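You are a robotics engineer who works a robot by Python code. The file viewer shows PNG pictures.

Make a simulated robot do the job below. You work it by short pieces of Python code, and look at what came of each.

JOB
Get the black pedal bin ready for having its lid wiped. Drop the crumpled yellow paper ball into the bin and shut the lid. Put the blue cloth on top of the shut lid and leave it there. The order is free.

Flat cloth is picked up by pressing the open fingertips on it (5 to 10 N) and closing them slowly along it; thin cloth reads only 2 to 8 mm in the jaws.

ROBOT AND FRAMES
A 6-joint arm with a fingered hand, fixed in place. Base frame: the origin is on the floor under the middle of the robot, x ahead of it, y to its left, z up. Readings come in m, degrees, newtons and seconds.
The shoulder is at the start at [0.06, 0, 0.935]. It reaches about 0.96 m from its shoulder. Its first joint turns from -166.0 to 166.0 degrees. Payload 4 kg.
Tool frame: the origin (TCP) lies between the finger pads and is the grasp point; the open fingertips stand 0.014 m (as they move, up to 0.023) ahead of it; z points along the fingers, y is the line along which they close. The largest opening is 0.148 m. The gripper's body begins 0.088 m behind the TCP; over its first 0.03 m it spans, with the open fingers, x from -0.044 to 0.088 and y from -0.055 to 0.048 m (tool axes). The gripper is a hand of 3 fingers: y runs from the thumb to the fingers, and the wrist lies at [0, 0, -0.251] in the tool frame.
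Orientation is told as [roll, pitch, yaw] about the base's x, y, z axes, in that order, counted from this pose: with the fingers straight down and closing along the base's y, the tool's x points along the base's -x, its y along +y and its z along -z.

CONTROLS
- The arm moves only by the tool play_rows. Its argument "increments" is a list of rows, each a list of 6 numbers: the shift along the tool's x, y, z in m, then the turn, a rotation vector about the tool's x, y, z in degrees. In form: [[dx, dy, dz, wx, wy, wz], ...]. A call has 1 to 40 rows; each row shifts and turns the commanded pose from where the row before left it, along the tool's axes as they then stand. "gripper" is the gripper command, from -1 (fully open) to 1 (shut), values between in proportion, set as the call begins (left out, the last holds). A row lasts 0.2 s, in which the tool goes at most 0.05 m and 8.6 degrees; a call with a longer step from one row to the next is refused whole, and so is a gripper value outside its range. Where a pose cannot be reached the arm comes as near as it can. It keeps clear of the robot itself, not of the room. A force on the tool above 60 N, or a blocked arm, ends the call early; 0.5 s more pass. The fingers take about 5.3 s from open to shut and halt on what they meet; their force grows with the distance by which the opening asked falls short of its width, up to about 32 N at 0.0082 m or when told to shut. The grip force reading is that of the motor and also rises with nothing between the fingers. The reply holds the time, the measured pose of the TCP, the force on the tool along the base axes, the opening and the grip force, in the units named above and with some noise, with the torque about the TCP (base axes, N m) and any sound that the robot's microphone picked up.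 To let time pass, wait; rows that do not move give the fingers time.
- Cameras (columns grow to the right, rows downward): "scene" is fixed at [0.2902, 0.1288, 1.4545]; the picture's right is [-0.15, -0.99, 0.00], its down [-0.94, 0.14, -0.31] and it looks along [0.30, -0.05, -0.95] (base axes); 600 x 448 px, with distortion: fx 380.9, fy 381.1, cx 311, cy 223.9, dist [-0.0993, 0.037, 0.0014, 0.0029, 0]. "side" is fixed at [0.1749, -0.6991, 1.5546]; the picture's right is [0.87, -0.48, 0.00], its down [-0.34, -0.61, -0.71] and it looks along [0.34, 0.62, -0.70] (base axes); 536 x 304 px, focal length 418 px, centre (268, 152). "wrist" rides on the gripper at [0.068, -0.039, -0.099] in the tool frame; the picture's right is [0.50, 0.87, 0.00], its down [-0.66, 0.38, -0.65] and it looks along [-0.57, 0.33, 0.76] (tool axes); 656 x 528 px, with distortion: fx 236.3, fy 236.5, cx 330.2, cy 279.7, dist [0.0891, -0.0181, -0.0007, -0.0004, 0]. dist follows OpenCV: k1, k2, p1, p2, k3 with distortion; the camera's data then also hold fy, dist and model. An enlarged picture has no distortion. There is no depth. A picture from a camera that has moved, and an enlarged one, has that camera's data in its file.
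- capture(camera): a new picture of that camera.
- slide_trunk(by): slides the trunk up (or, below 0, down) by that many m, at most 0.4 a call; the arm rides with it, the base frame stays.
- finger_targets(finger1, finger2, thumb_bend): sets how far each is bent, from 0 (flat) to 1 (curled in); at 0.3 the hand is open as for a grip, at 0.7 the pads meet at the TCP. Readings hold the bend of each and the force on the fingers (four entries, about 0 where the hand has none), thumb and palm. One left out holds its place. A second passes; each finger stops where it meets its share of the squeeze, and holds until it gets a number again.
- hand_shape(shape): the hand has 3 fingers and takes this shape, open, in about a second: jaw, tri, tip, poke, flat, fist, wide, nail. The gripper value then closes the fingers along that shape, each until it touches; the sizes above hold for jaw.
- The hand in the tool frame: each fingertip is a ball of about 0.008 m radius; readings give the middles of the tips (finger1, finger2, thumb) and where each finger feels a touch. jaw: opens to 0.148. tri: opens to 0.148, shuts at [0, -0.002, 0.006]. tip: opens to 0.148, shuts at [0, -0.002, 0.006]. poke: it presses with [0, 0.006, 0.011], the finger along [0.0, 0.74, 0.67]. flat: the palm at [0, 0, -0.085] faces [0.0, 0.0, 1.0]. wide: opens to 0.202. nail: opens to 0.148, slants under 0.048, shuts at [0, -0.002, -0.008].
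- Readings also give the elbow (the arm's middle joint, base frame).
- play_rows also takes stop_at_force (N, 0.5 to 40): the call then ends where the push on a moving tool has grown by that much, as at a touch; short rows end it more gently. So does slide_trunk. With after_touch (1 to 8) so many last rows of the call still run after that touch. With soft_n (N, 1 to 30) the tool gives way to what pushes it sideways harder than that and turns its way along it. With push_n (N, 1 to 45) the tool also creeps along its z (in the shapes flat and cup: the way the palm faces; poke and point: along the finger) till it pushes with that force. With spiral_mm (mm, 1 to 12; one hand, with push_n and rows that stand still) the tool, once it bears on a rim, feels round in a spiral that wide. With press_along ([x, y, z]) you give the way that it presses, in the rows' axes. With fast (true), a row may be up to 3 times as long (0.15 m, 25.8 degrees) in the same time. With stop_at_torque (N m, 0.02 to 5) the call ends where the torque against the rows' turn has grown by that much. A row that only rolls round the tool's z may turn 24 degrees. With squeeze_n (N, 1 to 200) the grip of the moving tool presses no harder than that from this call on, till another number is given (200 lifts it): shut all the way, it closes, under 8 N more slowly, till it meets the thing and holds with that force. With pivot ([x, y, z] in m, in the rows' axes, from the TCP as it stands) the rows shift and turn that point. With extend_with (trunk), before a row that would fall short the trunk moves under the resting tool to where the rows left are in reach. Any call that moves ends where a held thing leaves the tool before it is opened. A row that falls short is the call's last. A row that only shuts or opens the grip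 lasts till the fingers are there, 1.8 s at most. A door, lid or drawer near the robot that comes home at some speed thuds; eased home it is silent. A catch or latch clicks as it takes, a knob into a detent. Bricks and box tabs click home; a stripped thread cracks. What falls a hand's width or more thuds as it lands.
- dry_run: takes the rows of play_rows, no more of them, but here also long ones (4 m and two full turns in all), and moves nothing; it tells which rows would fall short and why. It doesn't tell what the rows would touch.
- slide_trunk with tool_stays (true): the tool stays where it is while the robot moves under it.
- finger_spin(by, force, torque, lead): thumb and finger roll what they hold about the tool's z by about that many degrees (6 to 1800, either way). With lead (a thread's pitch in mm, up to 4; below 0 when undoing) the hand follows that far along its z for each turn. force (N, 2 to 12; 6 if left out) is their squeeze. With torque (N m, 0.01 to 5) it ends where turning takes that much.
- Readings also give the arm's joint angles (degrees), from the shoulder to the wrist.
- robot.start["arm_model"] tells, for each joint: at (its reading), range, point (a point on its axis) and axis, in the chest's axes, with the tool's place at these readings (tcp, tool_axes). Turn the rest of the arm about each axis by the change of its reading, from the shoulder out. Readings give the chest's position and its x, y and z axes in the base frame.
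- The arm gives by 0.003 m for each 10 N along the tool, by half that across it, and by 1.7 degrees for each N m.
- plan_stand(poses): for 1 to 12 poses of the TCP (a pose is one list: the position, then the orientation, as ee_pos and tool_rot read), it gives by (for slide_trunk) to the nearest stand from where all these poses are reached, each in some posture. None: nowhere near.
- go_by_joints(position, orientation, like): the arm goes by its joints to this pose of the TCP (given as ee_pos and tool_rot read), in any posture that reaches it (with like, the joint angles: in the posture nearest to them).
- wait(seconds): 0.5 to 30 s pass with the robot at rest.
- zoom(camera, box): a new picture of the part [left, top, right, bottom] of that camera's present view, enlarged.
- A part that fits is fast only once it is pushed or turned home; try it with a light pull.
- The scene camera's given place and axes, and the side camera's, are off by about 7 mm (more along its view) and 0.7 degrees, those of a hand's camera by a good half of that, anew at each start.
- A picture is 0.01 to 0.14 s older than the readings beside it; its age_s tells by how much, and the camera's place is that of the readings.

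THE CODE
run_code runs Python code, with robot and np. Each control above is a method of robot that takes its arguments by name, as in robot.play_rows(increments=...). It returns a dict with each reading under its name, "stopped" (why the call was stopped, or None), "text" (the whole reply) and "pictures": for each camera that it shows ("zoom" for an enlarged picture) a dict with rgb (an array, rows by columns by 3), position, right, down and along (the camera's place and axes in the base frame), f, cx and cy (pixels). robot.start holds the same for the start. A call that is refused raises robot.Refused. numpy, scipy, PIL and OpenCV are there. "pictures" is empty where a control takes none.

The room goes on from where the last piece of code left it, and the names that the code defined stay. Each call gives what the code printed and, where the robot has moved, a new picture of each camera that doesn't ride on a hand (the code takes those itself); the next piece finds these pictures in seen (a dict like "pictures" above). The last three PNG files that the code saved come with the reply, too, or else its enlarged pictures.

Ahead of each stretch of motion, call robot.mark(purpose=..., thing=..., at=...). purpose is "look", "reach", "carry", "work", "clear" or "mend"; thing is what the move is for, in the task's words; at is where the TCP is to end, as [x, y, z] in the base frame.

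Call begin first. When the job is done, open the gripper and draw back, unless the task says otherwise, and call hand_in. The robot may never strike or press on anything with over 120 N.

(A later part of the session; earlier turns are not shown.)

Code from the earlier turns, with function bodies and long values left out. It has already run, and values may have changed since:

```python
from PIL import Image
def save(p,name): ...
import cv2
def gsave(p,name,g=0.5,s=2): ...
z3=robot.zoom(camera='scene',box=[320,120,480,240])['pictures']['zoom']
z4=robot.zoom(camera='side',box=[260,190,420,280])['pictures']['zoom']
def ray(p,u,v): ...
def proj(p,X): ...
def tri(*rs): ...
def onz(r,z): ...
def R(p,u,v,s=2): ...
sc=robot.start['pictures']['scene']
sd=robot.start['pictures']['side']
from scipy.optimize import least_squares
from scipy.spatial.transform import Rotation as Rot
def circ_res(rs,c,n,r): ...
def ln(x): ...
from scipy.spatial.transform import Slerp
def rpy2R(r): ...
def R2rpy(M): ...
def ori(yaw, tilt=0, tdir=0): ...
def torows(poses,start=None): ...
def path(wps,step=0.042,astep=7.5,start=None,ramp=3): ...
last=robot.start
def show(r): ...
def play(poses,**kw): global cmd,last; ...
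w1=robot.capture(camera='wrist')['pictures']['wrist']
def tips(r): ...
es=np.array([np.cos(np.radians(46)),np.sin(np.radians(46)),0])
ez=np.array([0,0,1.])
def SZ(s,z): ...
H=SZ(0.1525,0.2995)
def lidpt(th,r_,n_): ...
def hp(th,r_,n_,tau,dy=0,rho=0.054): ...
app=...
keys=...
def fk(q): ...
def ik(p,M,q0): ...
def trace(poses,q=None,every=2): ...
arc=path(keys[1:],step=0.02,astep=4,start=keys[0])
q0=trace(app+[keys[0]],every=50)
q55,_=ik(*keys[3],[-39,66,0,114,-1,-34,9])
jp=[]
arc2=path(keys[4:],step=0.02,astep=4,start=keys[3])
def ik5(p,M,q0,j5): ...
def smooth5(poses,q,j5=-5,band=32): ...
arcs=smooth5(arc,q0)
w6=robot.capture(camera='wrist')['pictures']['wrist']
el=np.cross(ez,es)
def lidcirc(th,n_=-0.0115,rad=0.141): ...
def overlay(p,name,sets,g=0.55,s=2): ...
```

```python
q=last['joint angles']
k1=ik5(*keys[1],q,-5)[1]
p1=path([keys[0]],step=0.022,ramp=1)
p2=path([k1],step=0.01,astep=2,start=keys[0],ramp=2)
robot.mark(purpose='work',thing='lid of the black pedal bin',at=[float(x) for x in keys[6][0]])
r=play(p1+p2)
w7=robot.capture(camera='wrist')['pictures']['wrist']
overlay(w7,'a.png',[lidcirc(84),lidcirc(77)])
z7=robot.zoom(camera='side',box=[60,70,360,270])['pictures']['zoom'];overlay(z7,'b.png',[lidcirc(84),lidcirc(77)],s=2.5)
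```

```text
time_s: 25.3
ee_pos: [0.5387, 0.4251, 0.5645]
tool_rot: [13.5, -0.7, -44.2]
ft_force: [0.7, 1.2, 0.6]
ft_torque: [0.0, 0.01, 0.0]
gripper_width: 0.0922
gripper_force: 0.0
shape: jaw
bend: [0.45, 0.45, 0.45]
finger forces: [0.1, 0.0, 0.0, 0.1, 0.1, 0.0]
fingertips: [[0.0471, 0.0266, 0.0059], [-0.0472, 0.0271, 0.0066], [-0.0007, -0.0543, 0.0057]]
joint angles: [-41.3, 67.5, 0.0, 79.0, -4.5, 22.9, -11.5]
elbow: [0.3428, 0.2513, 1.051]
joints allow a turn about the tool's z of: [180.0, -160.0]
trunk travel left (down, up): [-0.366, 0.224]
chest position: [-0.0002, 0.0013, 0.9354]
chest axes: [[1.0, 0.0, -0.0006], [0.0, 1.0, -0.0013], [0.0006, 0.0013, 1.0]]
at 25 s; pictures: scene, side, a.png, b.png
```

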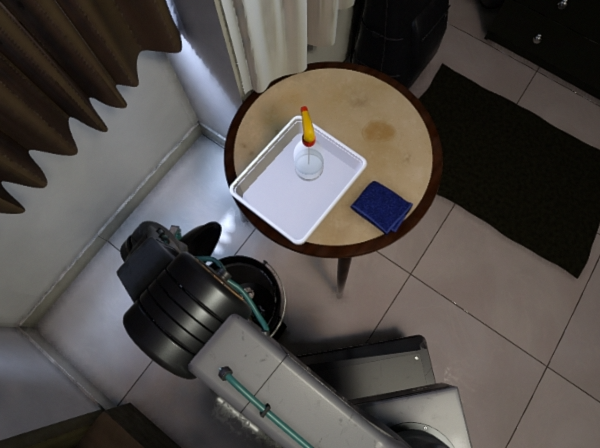

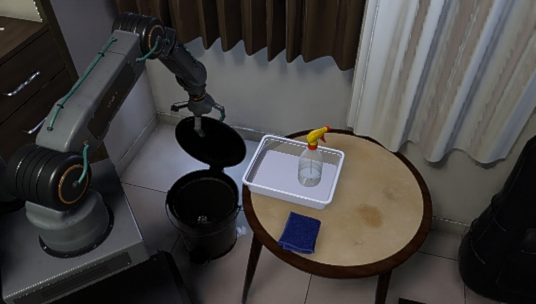

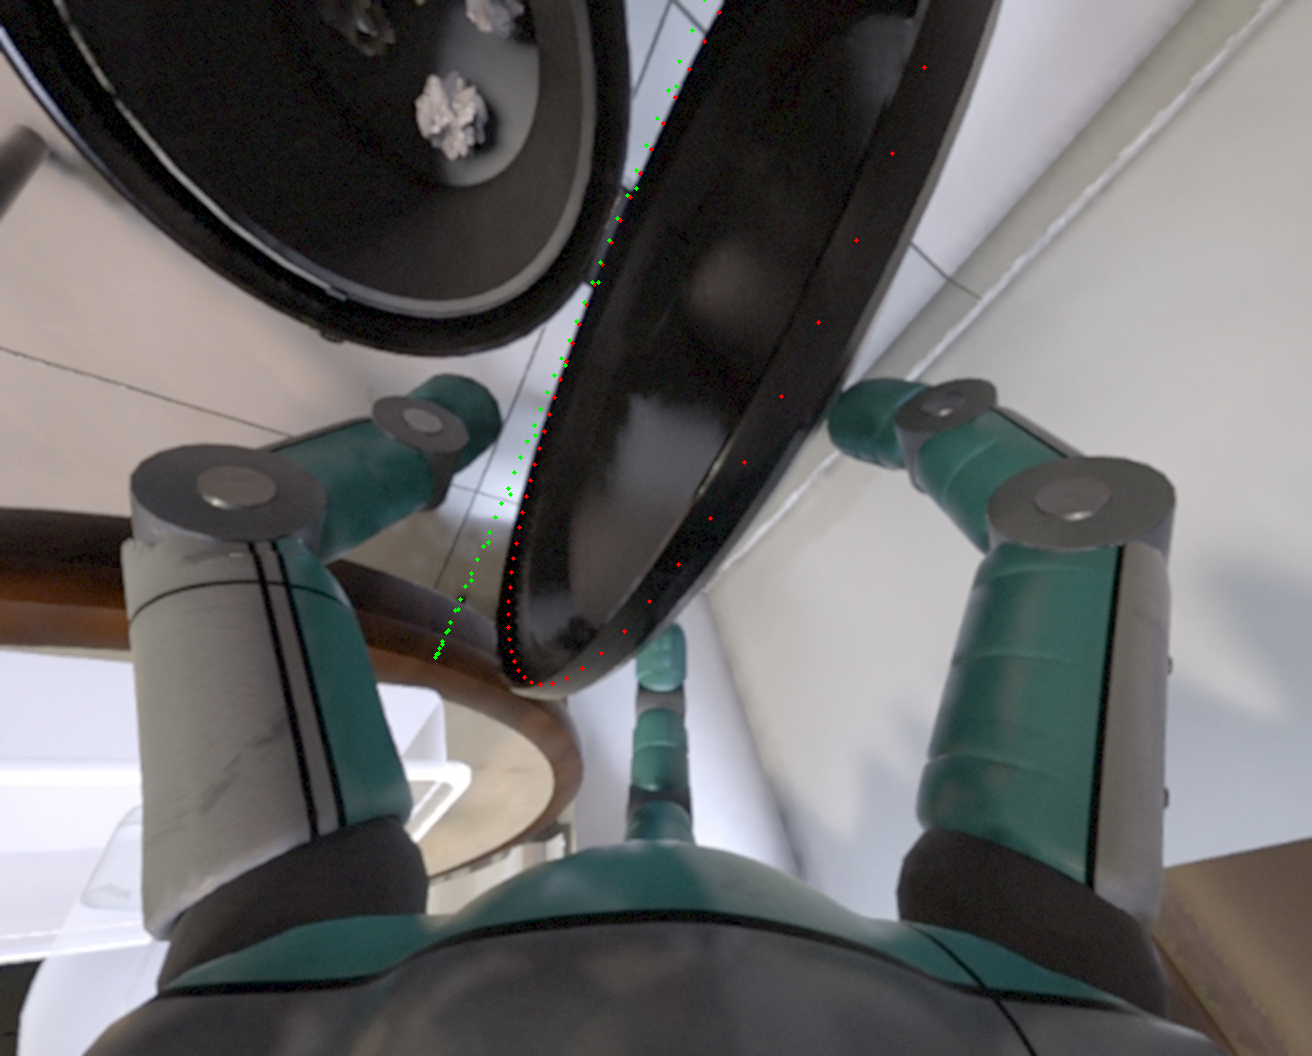

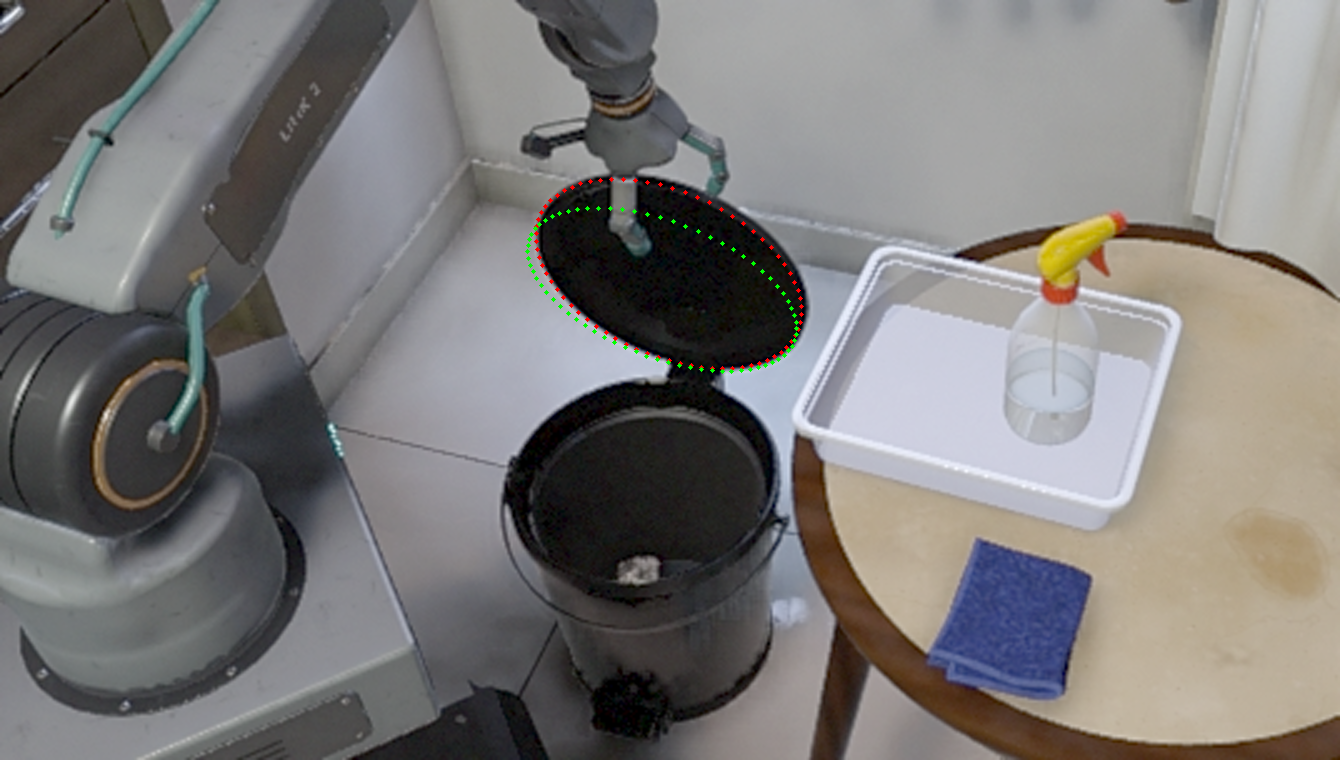

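```python
pa=smooth5(path(keys[2:5],step=0.018,astep=3.5,ramp=2),last['joint angles'])
d=robot.dry_run(increments=torows(pa+keys[5:]))['text'];print(len(pa),d)
if d.startswith('every row'):
    r=play(pa)
    w8=robot.capture(camera='wrist')['pictures']['wrist']
    overlay(w8,'a.png',[lidcirc(50),lidcirc(41)])
    z7=robot.zoom(camera='side',box=[60,70,360,270])['pictures']['zoom'];overlay(z7,'b.png',[lidcirc(50),lidcirc(41)],s=2.5)
```

```text
12 every row is in reach
fingertips at the last pose, as now bent (base frame): [[0.32, 0.286, 0.372], [0.405, 0.248, 0.372], [0.341, 0.219, 0.31]]
time_s: 28.3
ee_pos: [0.43, 0.3178, 0.4947]
tool_rot: [38.8, 0.1, -37.0]
ft_force: [0.0, -0.3, -1.4]
ft_torque: [0.02, -0.01, 0.04]
gripper_width: 0.0924
gripper_force: 0.1
shape: jaw
bend: [0.45, 0.45, 0.45]
finger forces: [0.1, 0.0, 0.0, 0.0, 0.3, 0.0]
fingertips: [[0.0471, 0.0266, 0.0059], [-0.0472, 0.0271, 0.0066], [-0.0007, -0.0543, 0.0057]]
touch: [-, -, [-0.0013, -0.0493, -0.0186]]
joint angles: [-34.8, 74.7, 0.0, 121.6, 3.2, -63.9, 11.2]
elbow: [0.3803, 0.2205, 1.0019]
joints allow a turn about the tool's z of: [160.0, -180.0]
trunk travel left (down, up): [-0.366, 0.224]
chest position: [-0.0003, 0.0011, 0.9354]
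chest axes: [[1.0, 0.0, -0.0005], [0.0, 1.0, -0.0011], [0.0005, 0.0011, 1.0]]
at 28 s; pictures: scene, side, a.png, b.png
```

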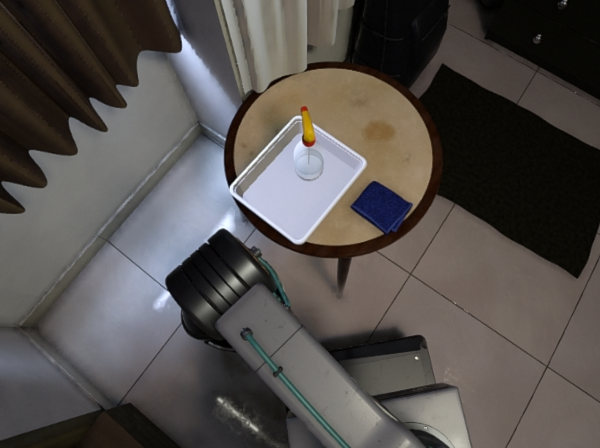

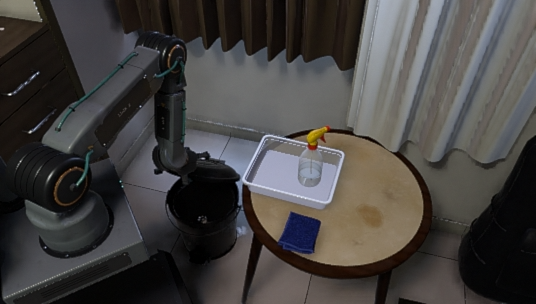

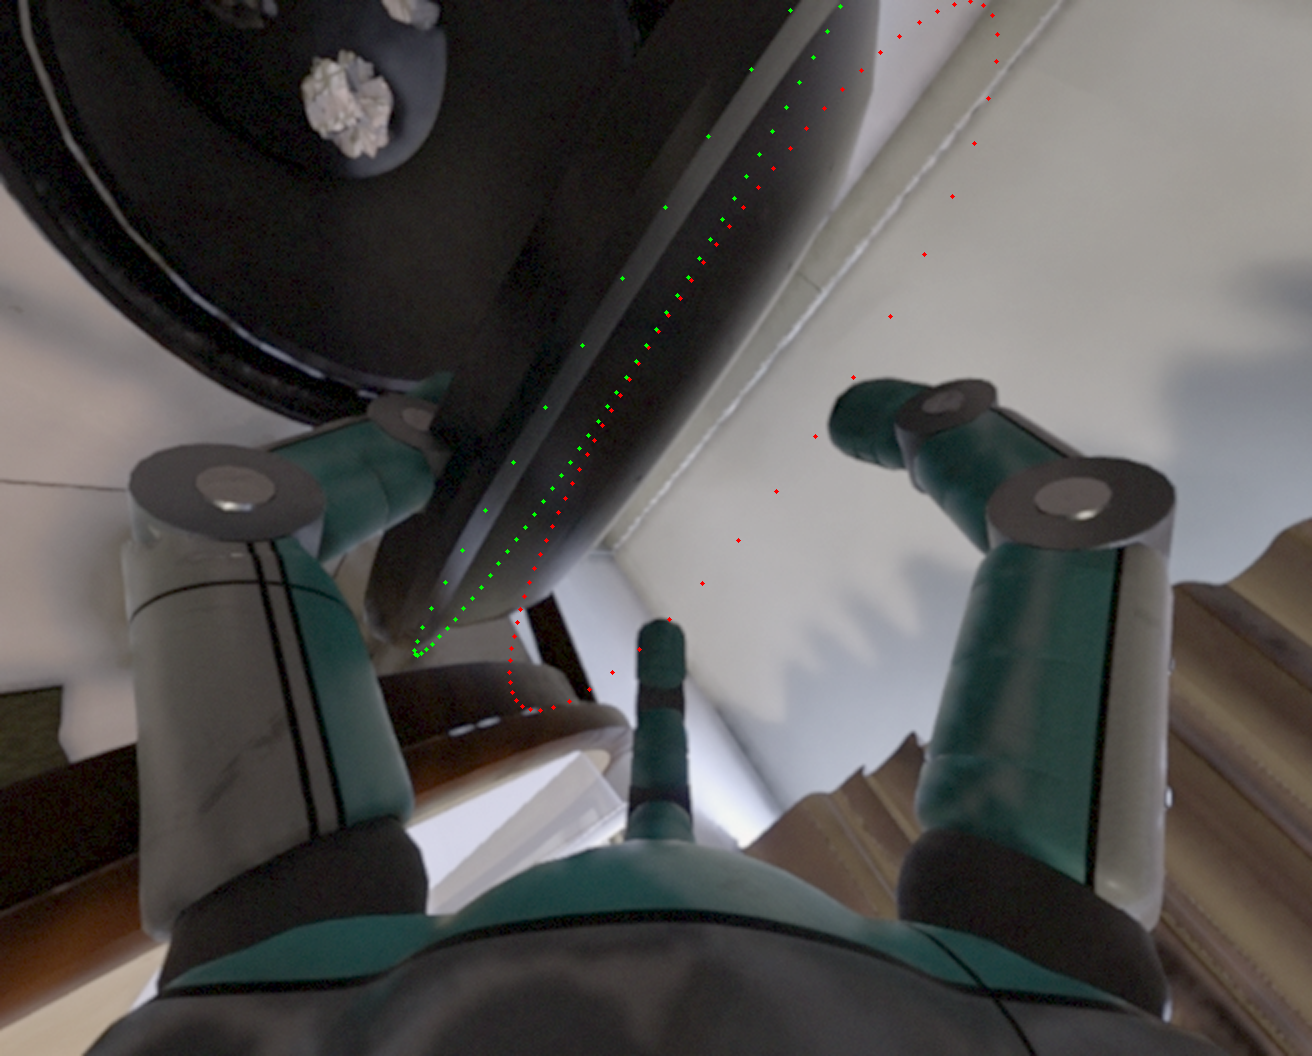

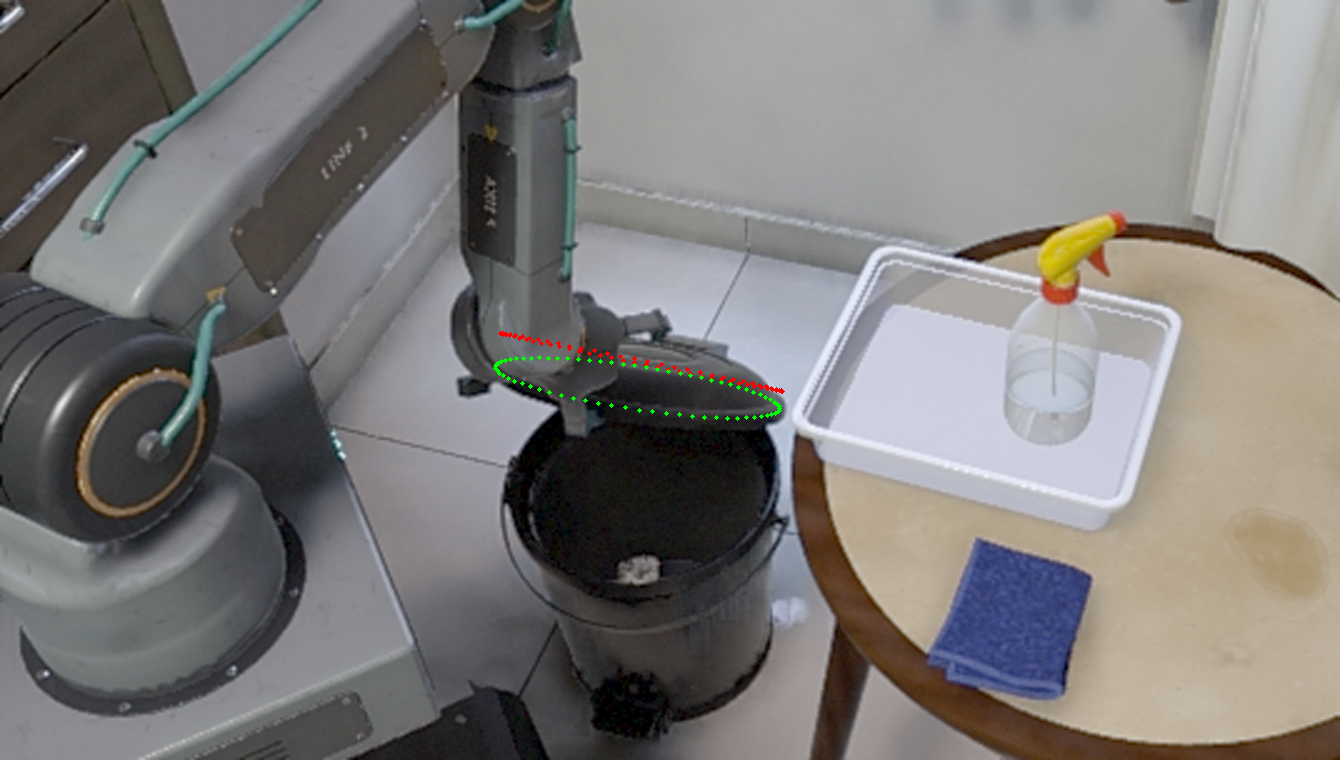

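```python
ka=hp(25,0.274,-0.026,46,13,0.0635);kb=hp(15,0.277,-0.031,49,17,0.0635);kc=hp(8.5,0.279,-0.035,50,20,0.0635)
kd=(kc[0]-0.024*es-0.006*ez,kc[1]);ke=(kc[0]-0.04*es-0.004*ez,kc[1])
p1=path([ka,kb,kc],step=0.02,astep=3.5,ramp=2);p2=path([kd,ke],step=0.006,start=kc,ramp=0)
d=robot.dry_run(increments=torows(p1+p2))['text'];print(len(p1+p2),d)
if d.startswith('every row'):
    robot.mark(purpose='work',thing='lid of the black pedal bin',at=[float(x) for x in ke[0]])
    r=play(p1+p2,gripper=-0.5)
    w9=robot.capture(camera='wrist')['pictures']['wrist']
    overlay(w9,'a.png',[lidcirc(0)])
    z7=robot.zoom(camera='side',box=[60,100,360,270])['pictures']['zoom'];overlay(z7,'b.png',[lidcirc(0)],s=2.5)
```

```text
17 every row is in reach
fingertips at the last pose, as now bent (base frame): [[0.319, 0.289, 0.373], [0.405, 0.25, 0.373], [0.341, 0.222, 0.311]]
time_s: 32.3
ee_pos: [0.3523, 0.2478, 0.356]
tool_rot: [50.0, 0.2, -23.9]
ft_force: [0.3, 0.5, 0.2]
ft_torque: [0.04, 0.0, 0.01]
gripper_width: 0.1118
gripper_force: 0.0
shape: jaw
bend: [0.4, 0.4, 0.4]
finger forces: [0.0, 0.0, 0.0, 0.1, 0.1, 0.0]
fingertips: [[0.0558, 0.0318, 0.0063], [-0.0552, 0.0321, 0.0057], [-0.0006, -0.0633, 0.0063]]
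joint angles: [-18.7, 104.9, 0.0, 109.0, -8.9, -90.4, 1.7]
elbow: [0.4111, 0.1192, 0.798]
joints allow a turn about the tool's z of: [170.0, -170.0]
trunk travel left (down, up): [-0.366, 0.224]
chest position: [-0.0003, 0.0008, 0.9354]
chest axes: [[1.0, 0.0, -0.0004], [0.0, 1.0, -0.0007], [0.0004, 0.0007, 1.0]]
heard: thud
at 32 s; pictures: scene, side, a.png, b.png
```

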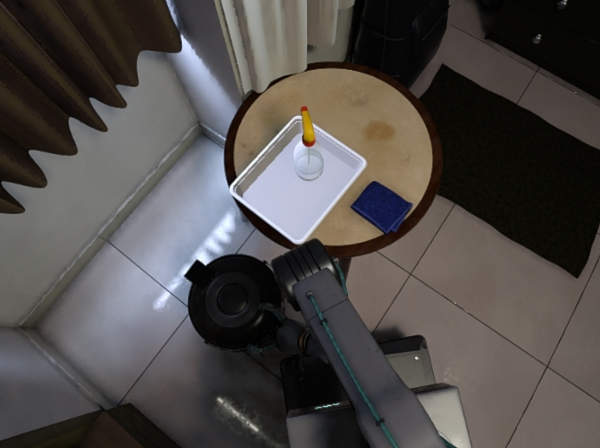

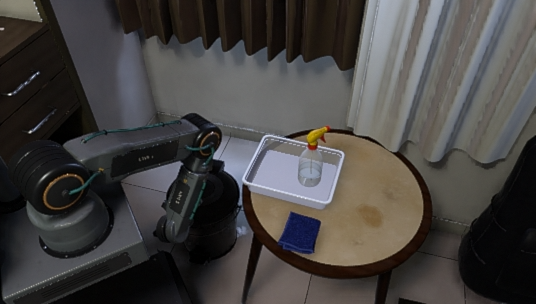

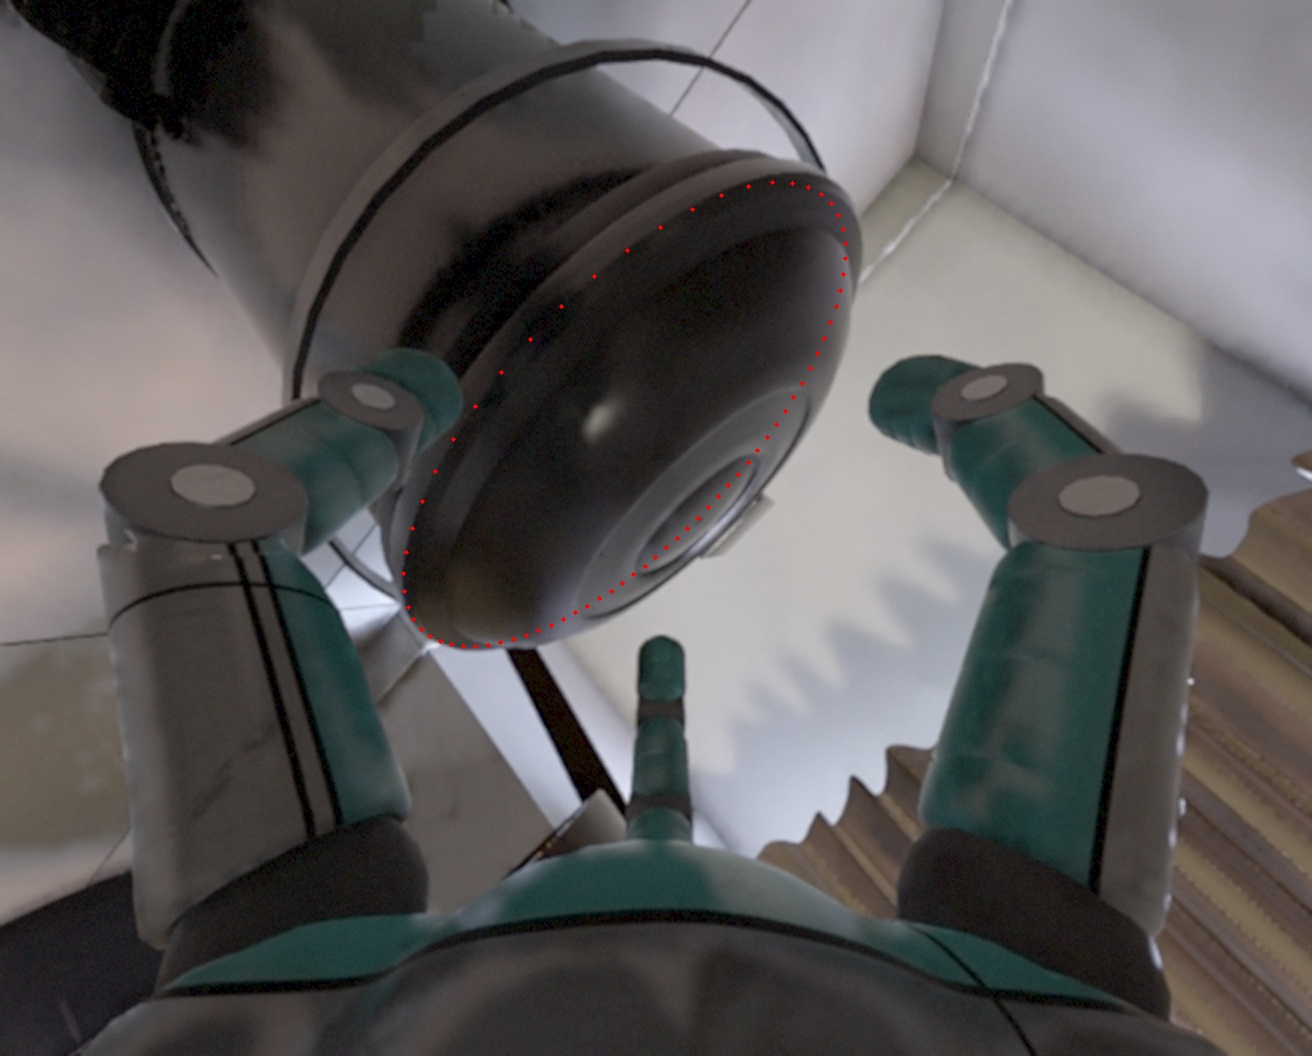

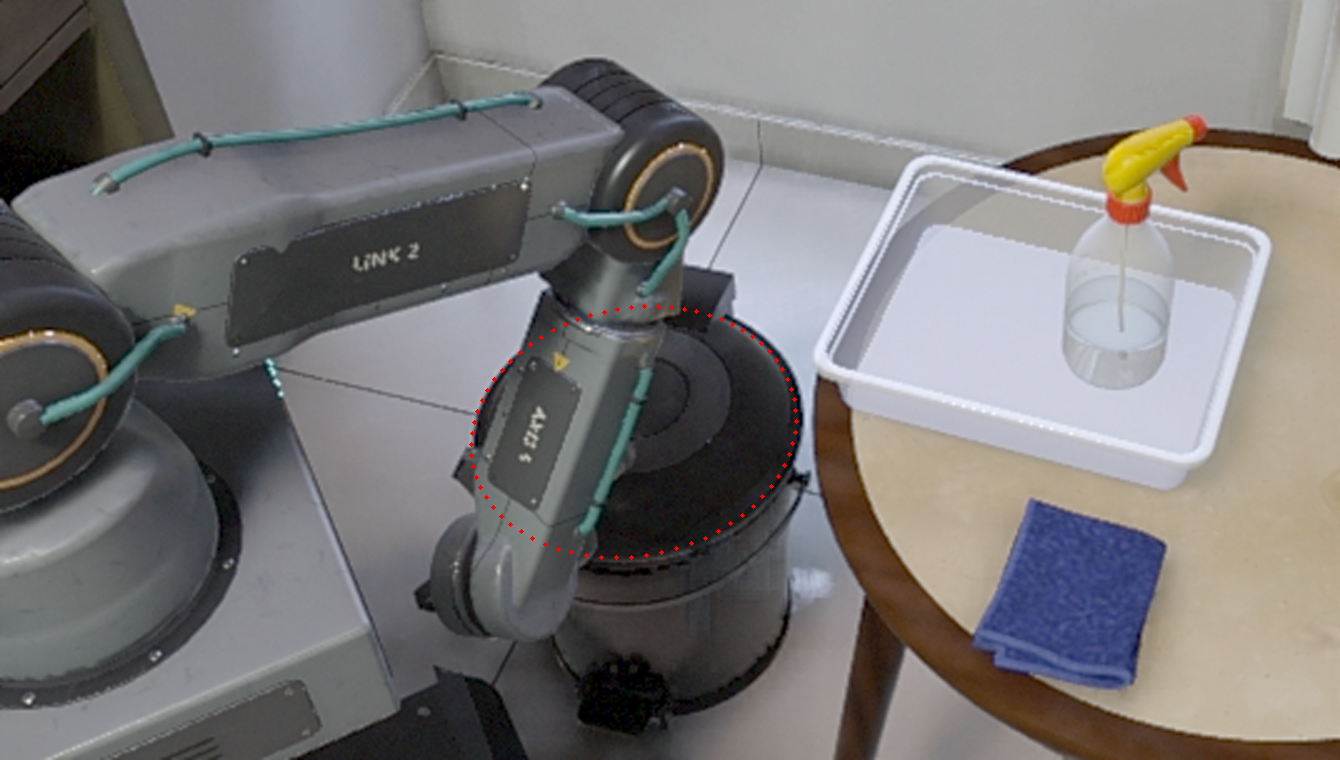

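```python
z9=robot.zoom(camera='scene',box=[175,245,295,360])['pictures']['zoom'];gsave(z9,'a.png',g=0.5)
z10=robot.zoom(camera='scene',box=[330,165,440,245])['pictures']['zoom'];gsave(z10,'b.png',g=0.6)
z11=robot.zoom(camera='side',box=[255,205,345,258])['pictures']['zoom'];gsave(z11,'c.png',g=0.6)
print('tray',tri(ray(sc,298,243),ray(sd,243,182)),tri(ray(sc,367,163),ray(sd,329,204)))
cl=np.array([0.613,-0.1105,0.0]);Mc=ori(-47.3)
pa=path([((0.358,0.23,0.45),ori(-28,36,55)),((0.41,0.14,0.60),ori(-36,16,30)),((0.525,-0.01,0.635),ori(-44,3,0)),(cl+[0,0,0.575],Mc)],step=0.038,astep=6)
qf,_=ik(*pa[-1],[11,65,0,85,-8,35,-60]);print(qf)
def fix5(pa,qf):
    q=np.array(last['joint angles']);out=[];j0=q[4]
    for i,(p,M) in enumerate(pa):
        q,po=ik5(p,M,q,j0+(qf[4]-j0)*(i+1)/len(pa));out.append(po)
    out[-1]=pa[-1];return out
pb=fix5(pa,qf);trace(pb,every=1)
rows=np.array(torows(pb));print(np.linalg.norm(rows[:,:3],axis=1).max(),np.linalg.norm(rows[:,3:],axis=1).round(1))
print([R2rpy(M).round(0).tolist() for p,M in pb])
print(robot.dry_run(increments=torows(pb))['text'])
```

```text
tray (array([0.5384, 0.124 , 0.5312]), [0.0002, 0.0002]) (array([ 0.7279, -0.0894,  0.5371]), [0.0001, 0.0001])
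[ 11.2631  63.9225   0.      84.4791  -9.5754  36.6612 -63.2273]
0 [0.353 0.249 0.365] [-19. 103.   0. 111.  -9. -89.   1.] 0.0 wrist [0.278 0.076 0.53 ]
1 [0.353 0.246 0.385] [-19.  99.   0. 116.  -9. -86.   0.] 0.0 wrist [0.284 0.079 0.559]
2 [0.355 0.24  0.415] [-20.  92.   0. 122.  -9. -81.  -1.] 0.0 wrist [0.292 0.085 0.602]
3 [0.358 0.231 0.448] [-21.  85.   0. 128.  -9. -73.  -2.] 0.0 wrist [0.302 0.092 0.649]
4 [0.363 0.219 0.481] [-21.  77.   0. 133.  -9. -66.  -3.] 0.0 wrist [0.311 0.097 0.694]
5 [0.37  0.205 0.514] [-21.  70.   0. 136.  -9. -58.  -4.] 0.0 wrist [0.319 0.1   0.736]
6 [0.379 0.189 0.545] [-21.  63.   0. 139.  -9. -50.  -6.] 0.0 wrist [0.328 0.101 0.774]
7 [0.391 0.17  0.573] [-20.  56.   0. 140.  -9. -40.  -9.] 0.0 wrist [0.339 0.1   0.808]
8 [0.406 0.146 0.596] [-18.  51.   0. 139.  -9. -29. -13.] 0.0 wrist [0.356 0.097 0.837]
9 [0.424 0.119 0.609] [-15.  48.   0. 137.  -9. -21. -18.] 0.0 wrist [0.377 0.085 0.853]
10 [0.445 0.091 0.619] [-12.  46.   0. 134.  -9. -13. -24.] 0.0 wrist [0.4   0.07  0.865]
11 [0.467 0.062 0.626] [ -8.  46.   0. 129.  -9.  -5. -30.] 0.0 wrist [0.428 0.053 0.873]
12 [0.489 0.034 0.631] [ -5.  46.   0. 124.  -9.   4. -36.] 0.0 wrist [0.459 0.034 0.88 ]
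13 [0.511 0.006 0.634] [ -1.  47.   0. 117.  -9.  13. -43.] 0.0 wrist [0.492 0.011 0.884]
14 [ 0.534 -0.021  0.634] [  2.  49.   0. 111.  -9.  21. -49.] 0.0 wrist [ 0.523 -0.016  0.884]
15 [ 0.557 -0.048  0.625] [  5.  52.   0. 104.  -9.  26. -53.] 0.0 wrist [ 0.55  -0.043  0.876]
16 [ 0.578 -0.073  0.61 ] [  8.  56.   0.  97.  -9.  30. -57.] 0.0 wrist [ 0.574 -0.069  0.86 ]
17 [ 0.596 -0.092  0.593] [ 10.  60.   0.  91. -10.  33. -60.] 0.0 wrist [ 0.594 -0.09   0.844]
18 [ 0.607 -0.104  0.581] [ 11.  63.   0.  87. -10.  35. -62.] 0.0 wrist [ 0.607 -0.104  0.832]
19 [ 0.613 -0.11   0.575] [ 11.  64.   0.  84. -10.  37. -63.] 0.0 wrist [ 0.613 -0.111  0.826]
0.03612522360824178 [1.4 2.8 4.3 5.4 5.  4.6 4.5 4.7 5.1 4.2 3.4 3.2 3.1 3.  2.2 1.2 1.1 0.9
 0.6 0.3]
[[49.0, 0.0, -24.0], [46.0, 1.0, -24.0], [42.0, 2.0, -24.0], [36.0, 2.0, -25.0], [32.0, 2.0, -27.0], [28.0, 2.0, -29.0], [24.0, 0.0, -31.0], [20.0, -1.0, -33.0], [16.0, -3.0, -35.0], [13.0, -4.0, -38.0], [10.0, -5.0, -39.0], [7.0, -5.0, -41.0], [5.0, -5.0, -42.0], [2.0, -4.0, -43.0], [1.0, -3.0, -44.0], [0.0, -2.0, -45.0], [0.0, -1.0, -46.0], [-0.0, -1.0, -47.0], [-0.0, -0.0, -47.0], [0.0, 0.0, -47.0]]
every row is in reach
fingertips at the last pose, as now bent (base frame): [[0.6, -0.049, 0.57], [0.674, -0.13, 0.57], [0.566, -0.155, 0.57]]
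at 32 s; pictures: scene, side, a.png, b.png, c.png
```

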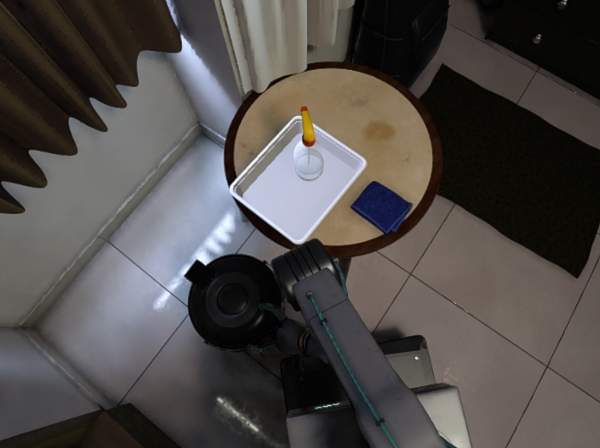

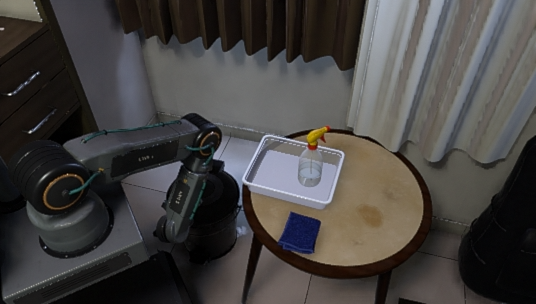

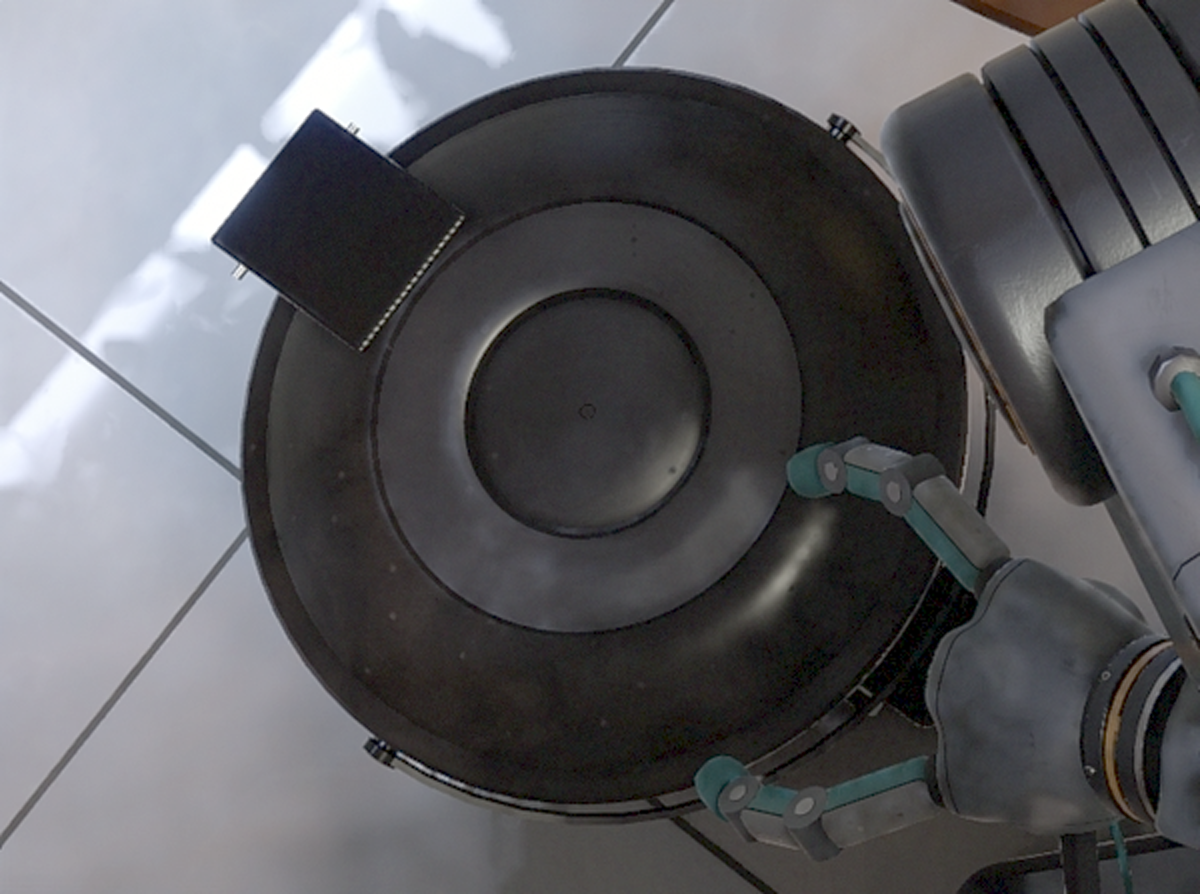

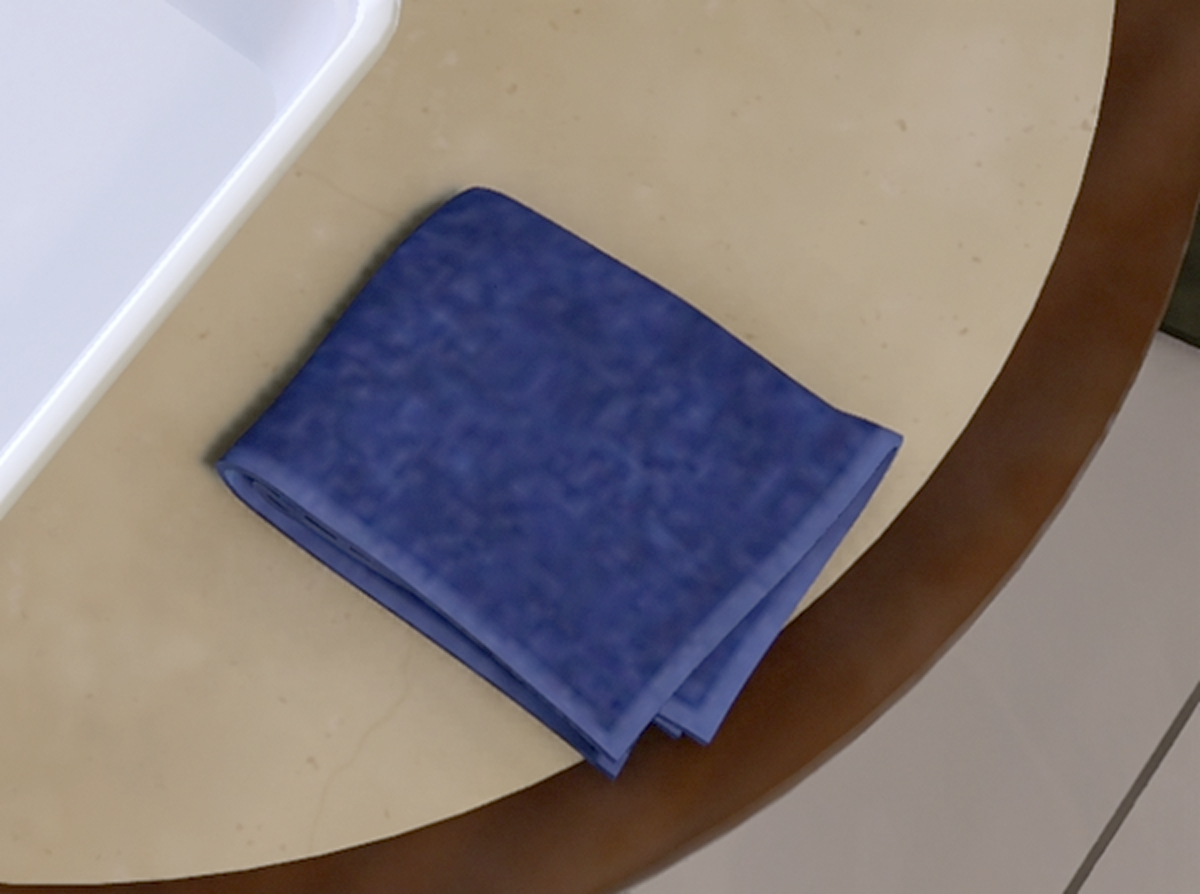

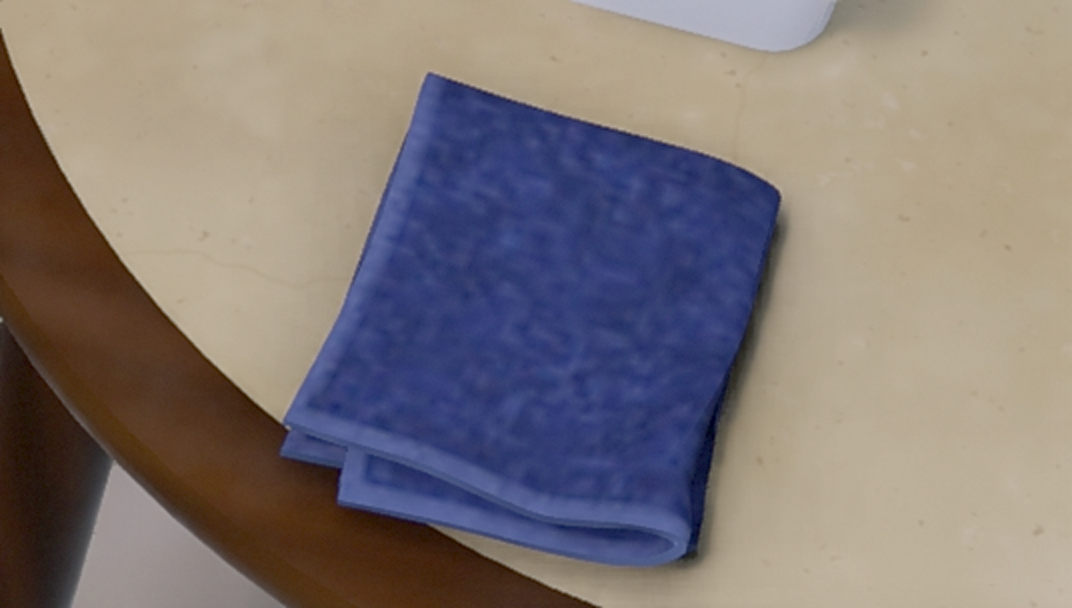

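```python
print('lid top',tri(R(z9,588,411),R(w9,700,515)),tri(R(z9,588,411),R(w9,700,515),R(z7,637,397,2.5)))
print('scene tips',proj(z9,tips(last))*2+.5,'seen (718,778) (808,472)')
robot.mark(purpose='reach',thing='blue cloth',at=[0.613,-0.1105,0.503])
r=play(pb,gripper=-1)
w10=robot.capture(camera='wrist')['pictures']['wrist']
cor=np.array([[0.6279,-0.03,0.4938],[0.6905,-0.1089,0.4947],[0.6031,-0.1931,0.5112],[0.5374,-0.1099,0.4982],[0.5385,-0.1344,0.4934]])
tp=tips(r);tp[:,2]=0.496
overlay(w10,'a.png',[cor,tp],g=0.7)
```

```text
lid top (array([0.4537, 0.3409, 0.3229]), [0.0013, 0.0013]) (array([0.4572, 0.3411, 0.3209]), [0.0026, 0.0035, 0.0047])
scene tips [[723.1413 774.8973]
 [817.5339 468.9163]
 [949.0201 670.1199]] seen (718,778) (808,472)
time_s: 36.8
ee_pos: [0.6134, -0.1125, 0.5759]
tool_rot: [0.0, -0.1, -47.1]
ft_force: [0.0, 0.6, 0.3]
ft_torque: [-0.02, 0.01, 0.01]
gripper_width: 0.1479
gripper_force: 0.0
shape: jaw
bend: [0.3, 0.3, 0.3]
finger forces: [0.0, 0.0, 0.0, 0.0, 0.1, 0.1]
fingertips: [[0.071, 0.0402, 0.0062], [-0.0716, 0.0411, 0.0053], [-0.0005, -0.0817, 0.0058]]
joint angles: [11.5, 63.9, 0.0, 84.5, -9.5, 36.5, -63.5]
elbow: [0.422, -0.0711, 1.0727]
joints allow a turn about the tool's z of: [230.0, -110.0]
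trunk travel left (down, up): [-0.366, 0.224]
chest position: [-0.0, 0.0009, 0.9353]
chest axes: [[1.0, 0.0, -0.0009], [0.0, 1.0, -0.0001], [0.0009, 0.0001, 1.0]]
at 37 s; pictures: scene, side, a.png
```

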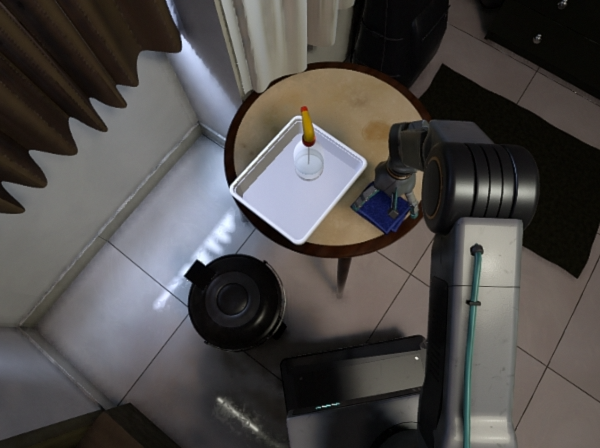

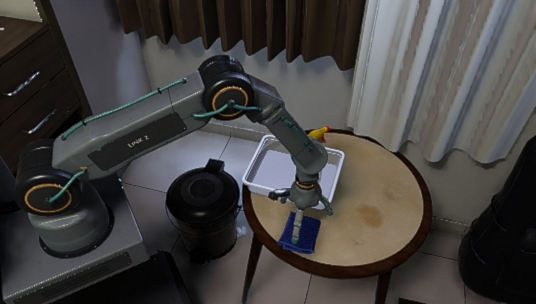

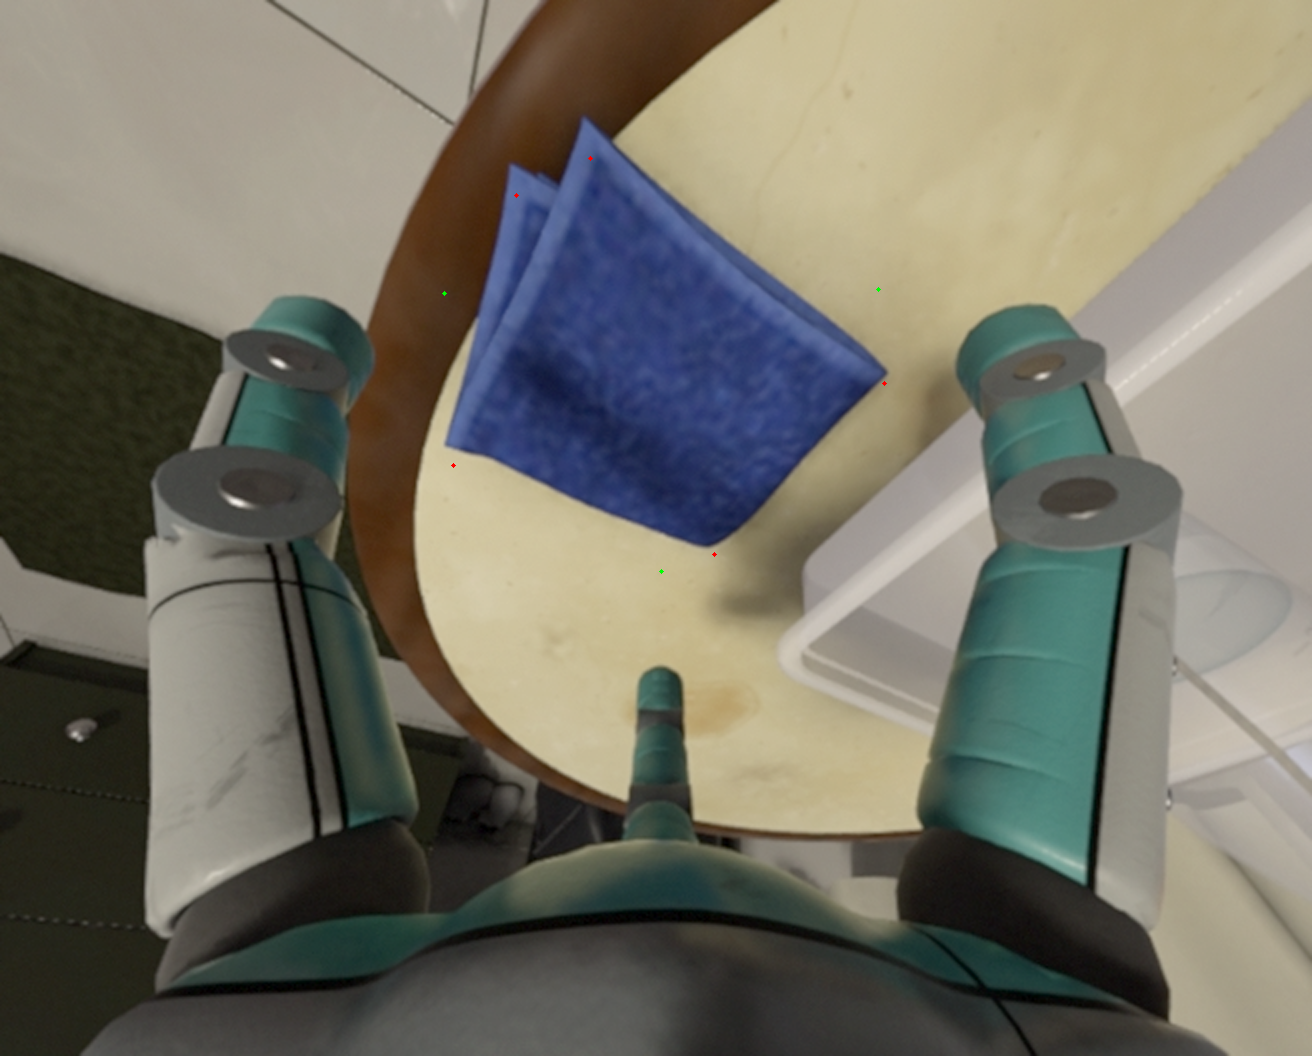

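```python
wp=[(887,373),(708,546),(447,445),(584,118),(512,164)]
sp=[(430,74),(778,195),(688,530),(286,422),(339,500)]
cp=[(219,465),(478,188),(902,437),(620,757),(709,742)]
for a,b,c in zip(wp,sp,cp):
    print(tri(R(w10,*a),R(z11,*b)),tri(R(w10,*a),R(z11,*b),R(z10,*c))[0],onz(R(w10,*a),0.5))
print('smudge',onz(R(w10,553,640),.486),onz(R(w1,795,195),.486),onz(R(z3,648,300),.486),onz(R(z4,655,355),.486))
```

```text
(array([ 0.6284, -0.0272,  0.4892]), [0.0019, 0.0019]) [ 0.6271 -0.0292  0.4933] [ 0.6212 -0.0313  0.5   ]
(array([ 0.6877, -0.1103,  0.4931]), [0.002, 0.002]) [ 0.6906 -0.1095  0.4909] [ 0.6796 -0.1101  0.5   ]
(array([ 0.6   , -0.1924,  0.5097]), [0.0042, 0.0042]) [ 0.6012 -0.1929  0.5104] [ 0.599  -0.1973  0.5   ]
(array([ 0.5326, -0.1096,  0.5012]), [0.0031, 0.0031]) [ 0.5336 -0.1098  0.5029] [ 0.5299 -0.1082  0.5   ]
(array([ 0.5349, -0.1331,  0.4951]), [0.0029, 0.0029]) [ 0.5358 -0.1334  0.4966] [ 0.5324 -0.1306  0.5   ]
smudge [ 0.7356 -0.2201  0.486 ] [ 0.7407 -0.2199  0.486 ] [ 0.7478 -0.2193  0.486 ] [ 0.7467 -0.2201  0.486 ]
at 37 s; pictures: none, as the robot has not moved
```

```python
g=np.array([0.609,-0.1125,0.5015])
robot.mark(purpose='reach',thing='blue cloth',at=g.tolist())
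r=play(path([(g,Mc)],step=0.02))
if np.linalg.norm(r['ft_force'])<10:
    r=play([(g,Mc)]*6,gripper=1,squeeze_n=8)
w11=robot.capture(camera='wrist')['pictures']['wrist'];gsave(w11,'a.png',g=0.7)
z12=robot.zoom(camera='side',box=[245,190,365,265])['pictures']['zoom'];gsave(z12,'b.png',g=0.6)
```

```text
time_s: 38.7
ee_pos: [0.6101, -0.115, 0.5029]
tool_rot: [0.0, -0.1, -47.1]
ft_force: [0.1, -0.3, 0.3]
ft_torque: [-0.03, -0.02, 0.04]
gripper_width: 0.1479
gripper_force: 0.0
shape: jaw
bend: [0.3, 0.3, 0.3]
finger forces: [0.0, 0.0, 0.0, 0.1, 0.0, 0.1]
fingertips: [[0.071, 0.0402, 0.0062], [-0.0716, 0.0411, 0.0053], [-0.0005, -0.0817, 0.0058]]
joint angles: [11.7, 72.7, 0.0, 80.3, -8.1, 31.1, -62.3]
elbow: [0.4345, -0.0763, 1.0128]
joints allow a turn about the tool's z of: [230.0, -110.0]
trunk travel left (down, up): [-0.366, 0.224]
chest position: [0.0001, 0.0009, 0.9353]
chest axes: [[1.0, 0.0, -0.0009], [0.0, 1.0, -0.0001], [0.0009, 0.0001, 1.0]]
time_s: 45.4
ee_pos: [0.6094, -0.1146, 0.5048]
tool_rot: [0.1, -0.3, -47.2]
ft_force: [-0.5, -1.6, 2.9]
mean force: [-0.02, -0.27, 0.64]
ft_torque: [-0.03, -0.03, -0.06]
gripper_width: 0.0144
gripper_force: 8.3
shape: jaw
bend: [0.57, 0.67, 0.7]
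finger forces: [0.1, 3.7, 0.0, 0.1, 0.0, 0.0]
fingertips: [[0.0288, 0.0168, 0.0046], [-0.0078, 0.0077, 0.0079], [0.0001, -0.0108, 0.0073]]
touch: [-, [-0.0102, 0.0038, 0.0172], -]
joint angles: [11.7, 72.6, 0.0, 80.5, -8.2, 30.9, -62.1]
elbow: [0.4359, -0.0767, 1.0169]
joints allow a turn about the tool's z of: [230.0, -110.0]
trunk travel left (down, up): [-0.366, 0.224]
chest position: [-0.0002, 0.0009, 0.9353]
chest axes: [[1.0, 0.0, -0.0006], [0.0, 1.0, -0.0001], [0.0006, 0.0001, 1.0]]
at 45 s; pictures: scene, side, a.png, b.png
```

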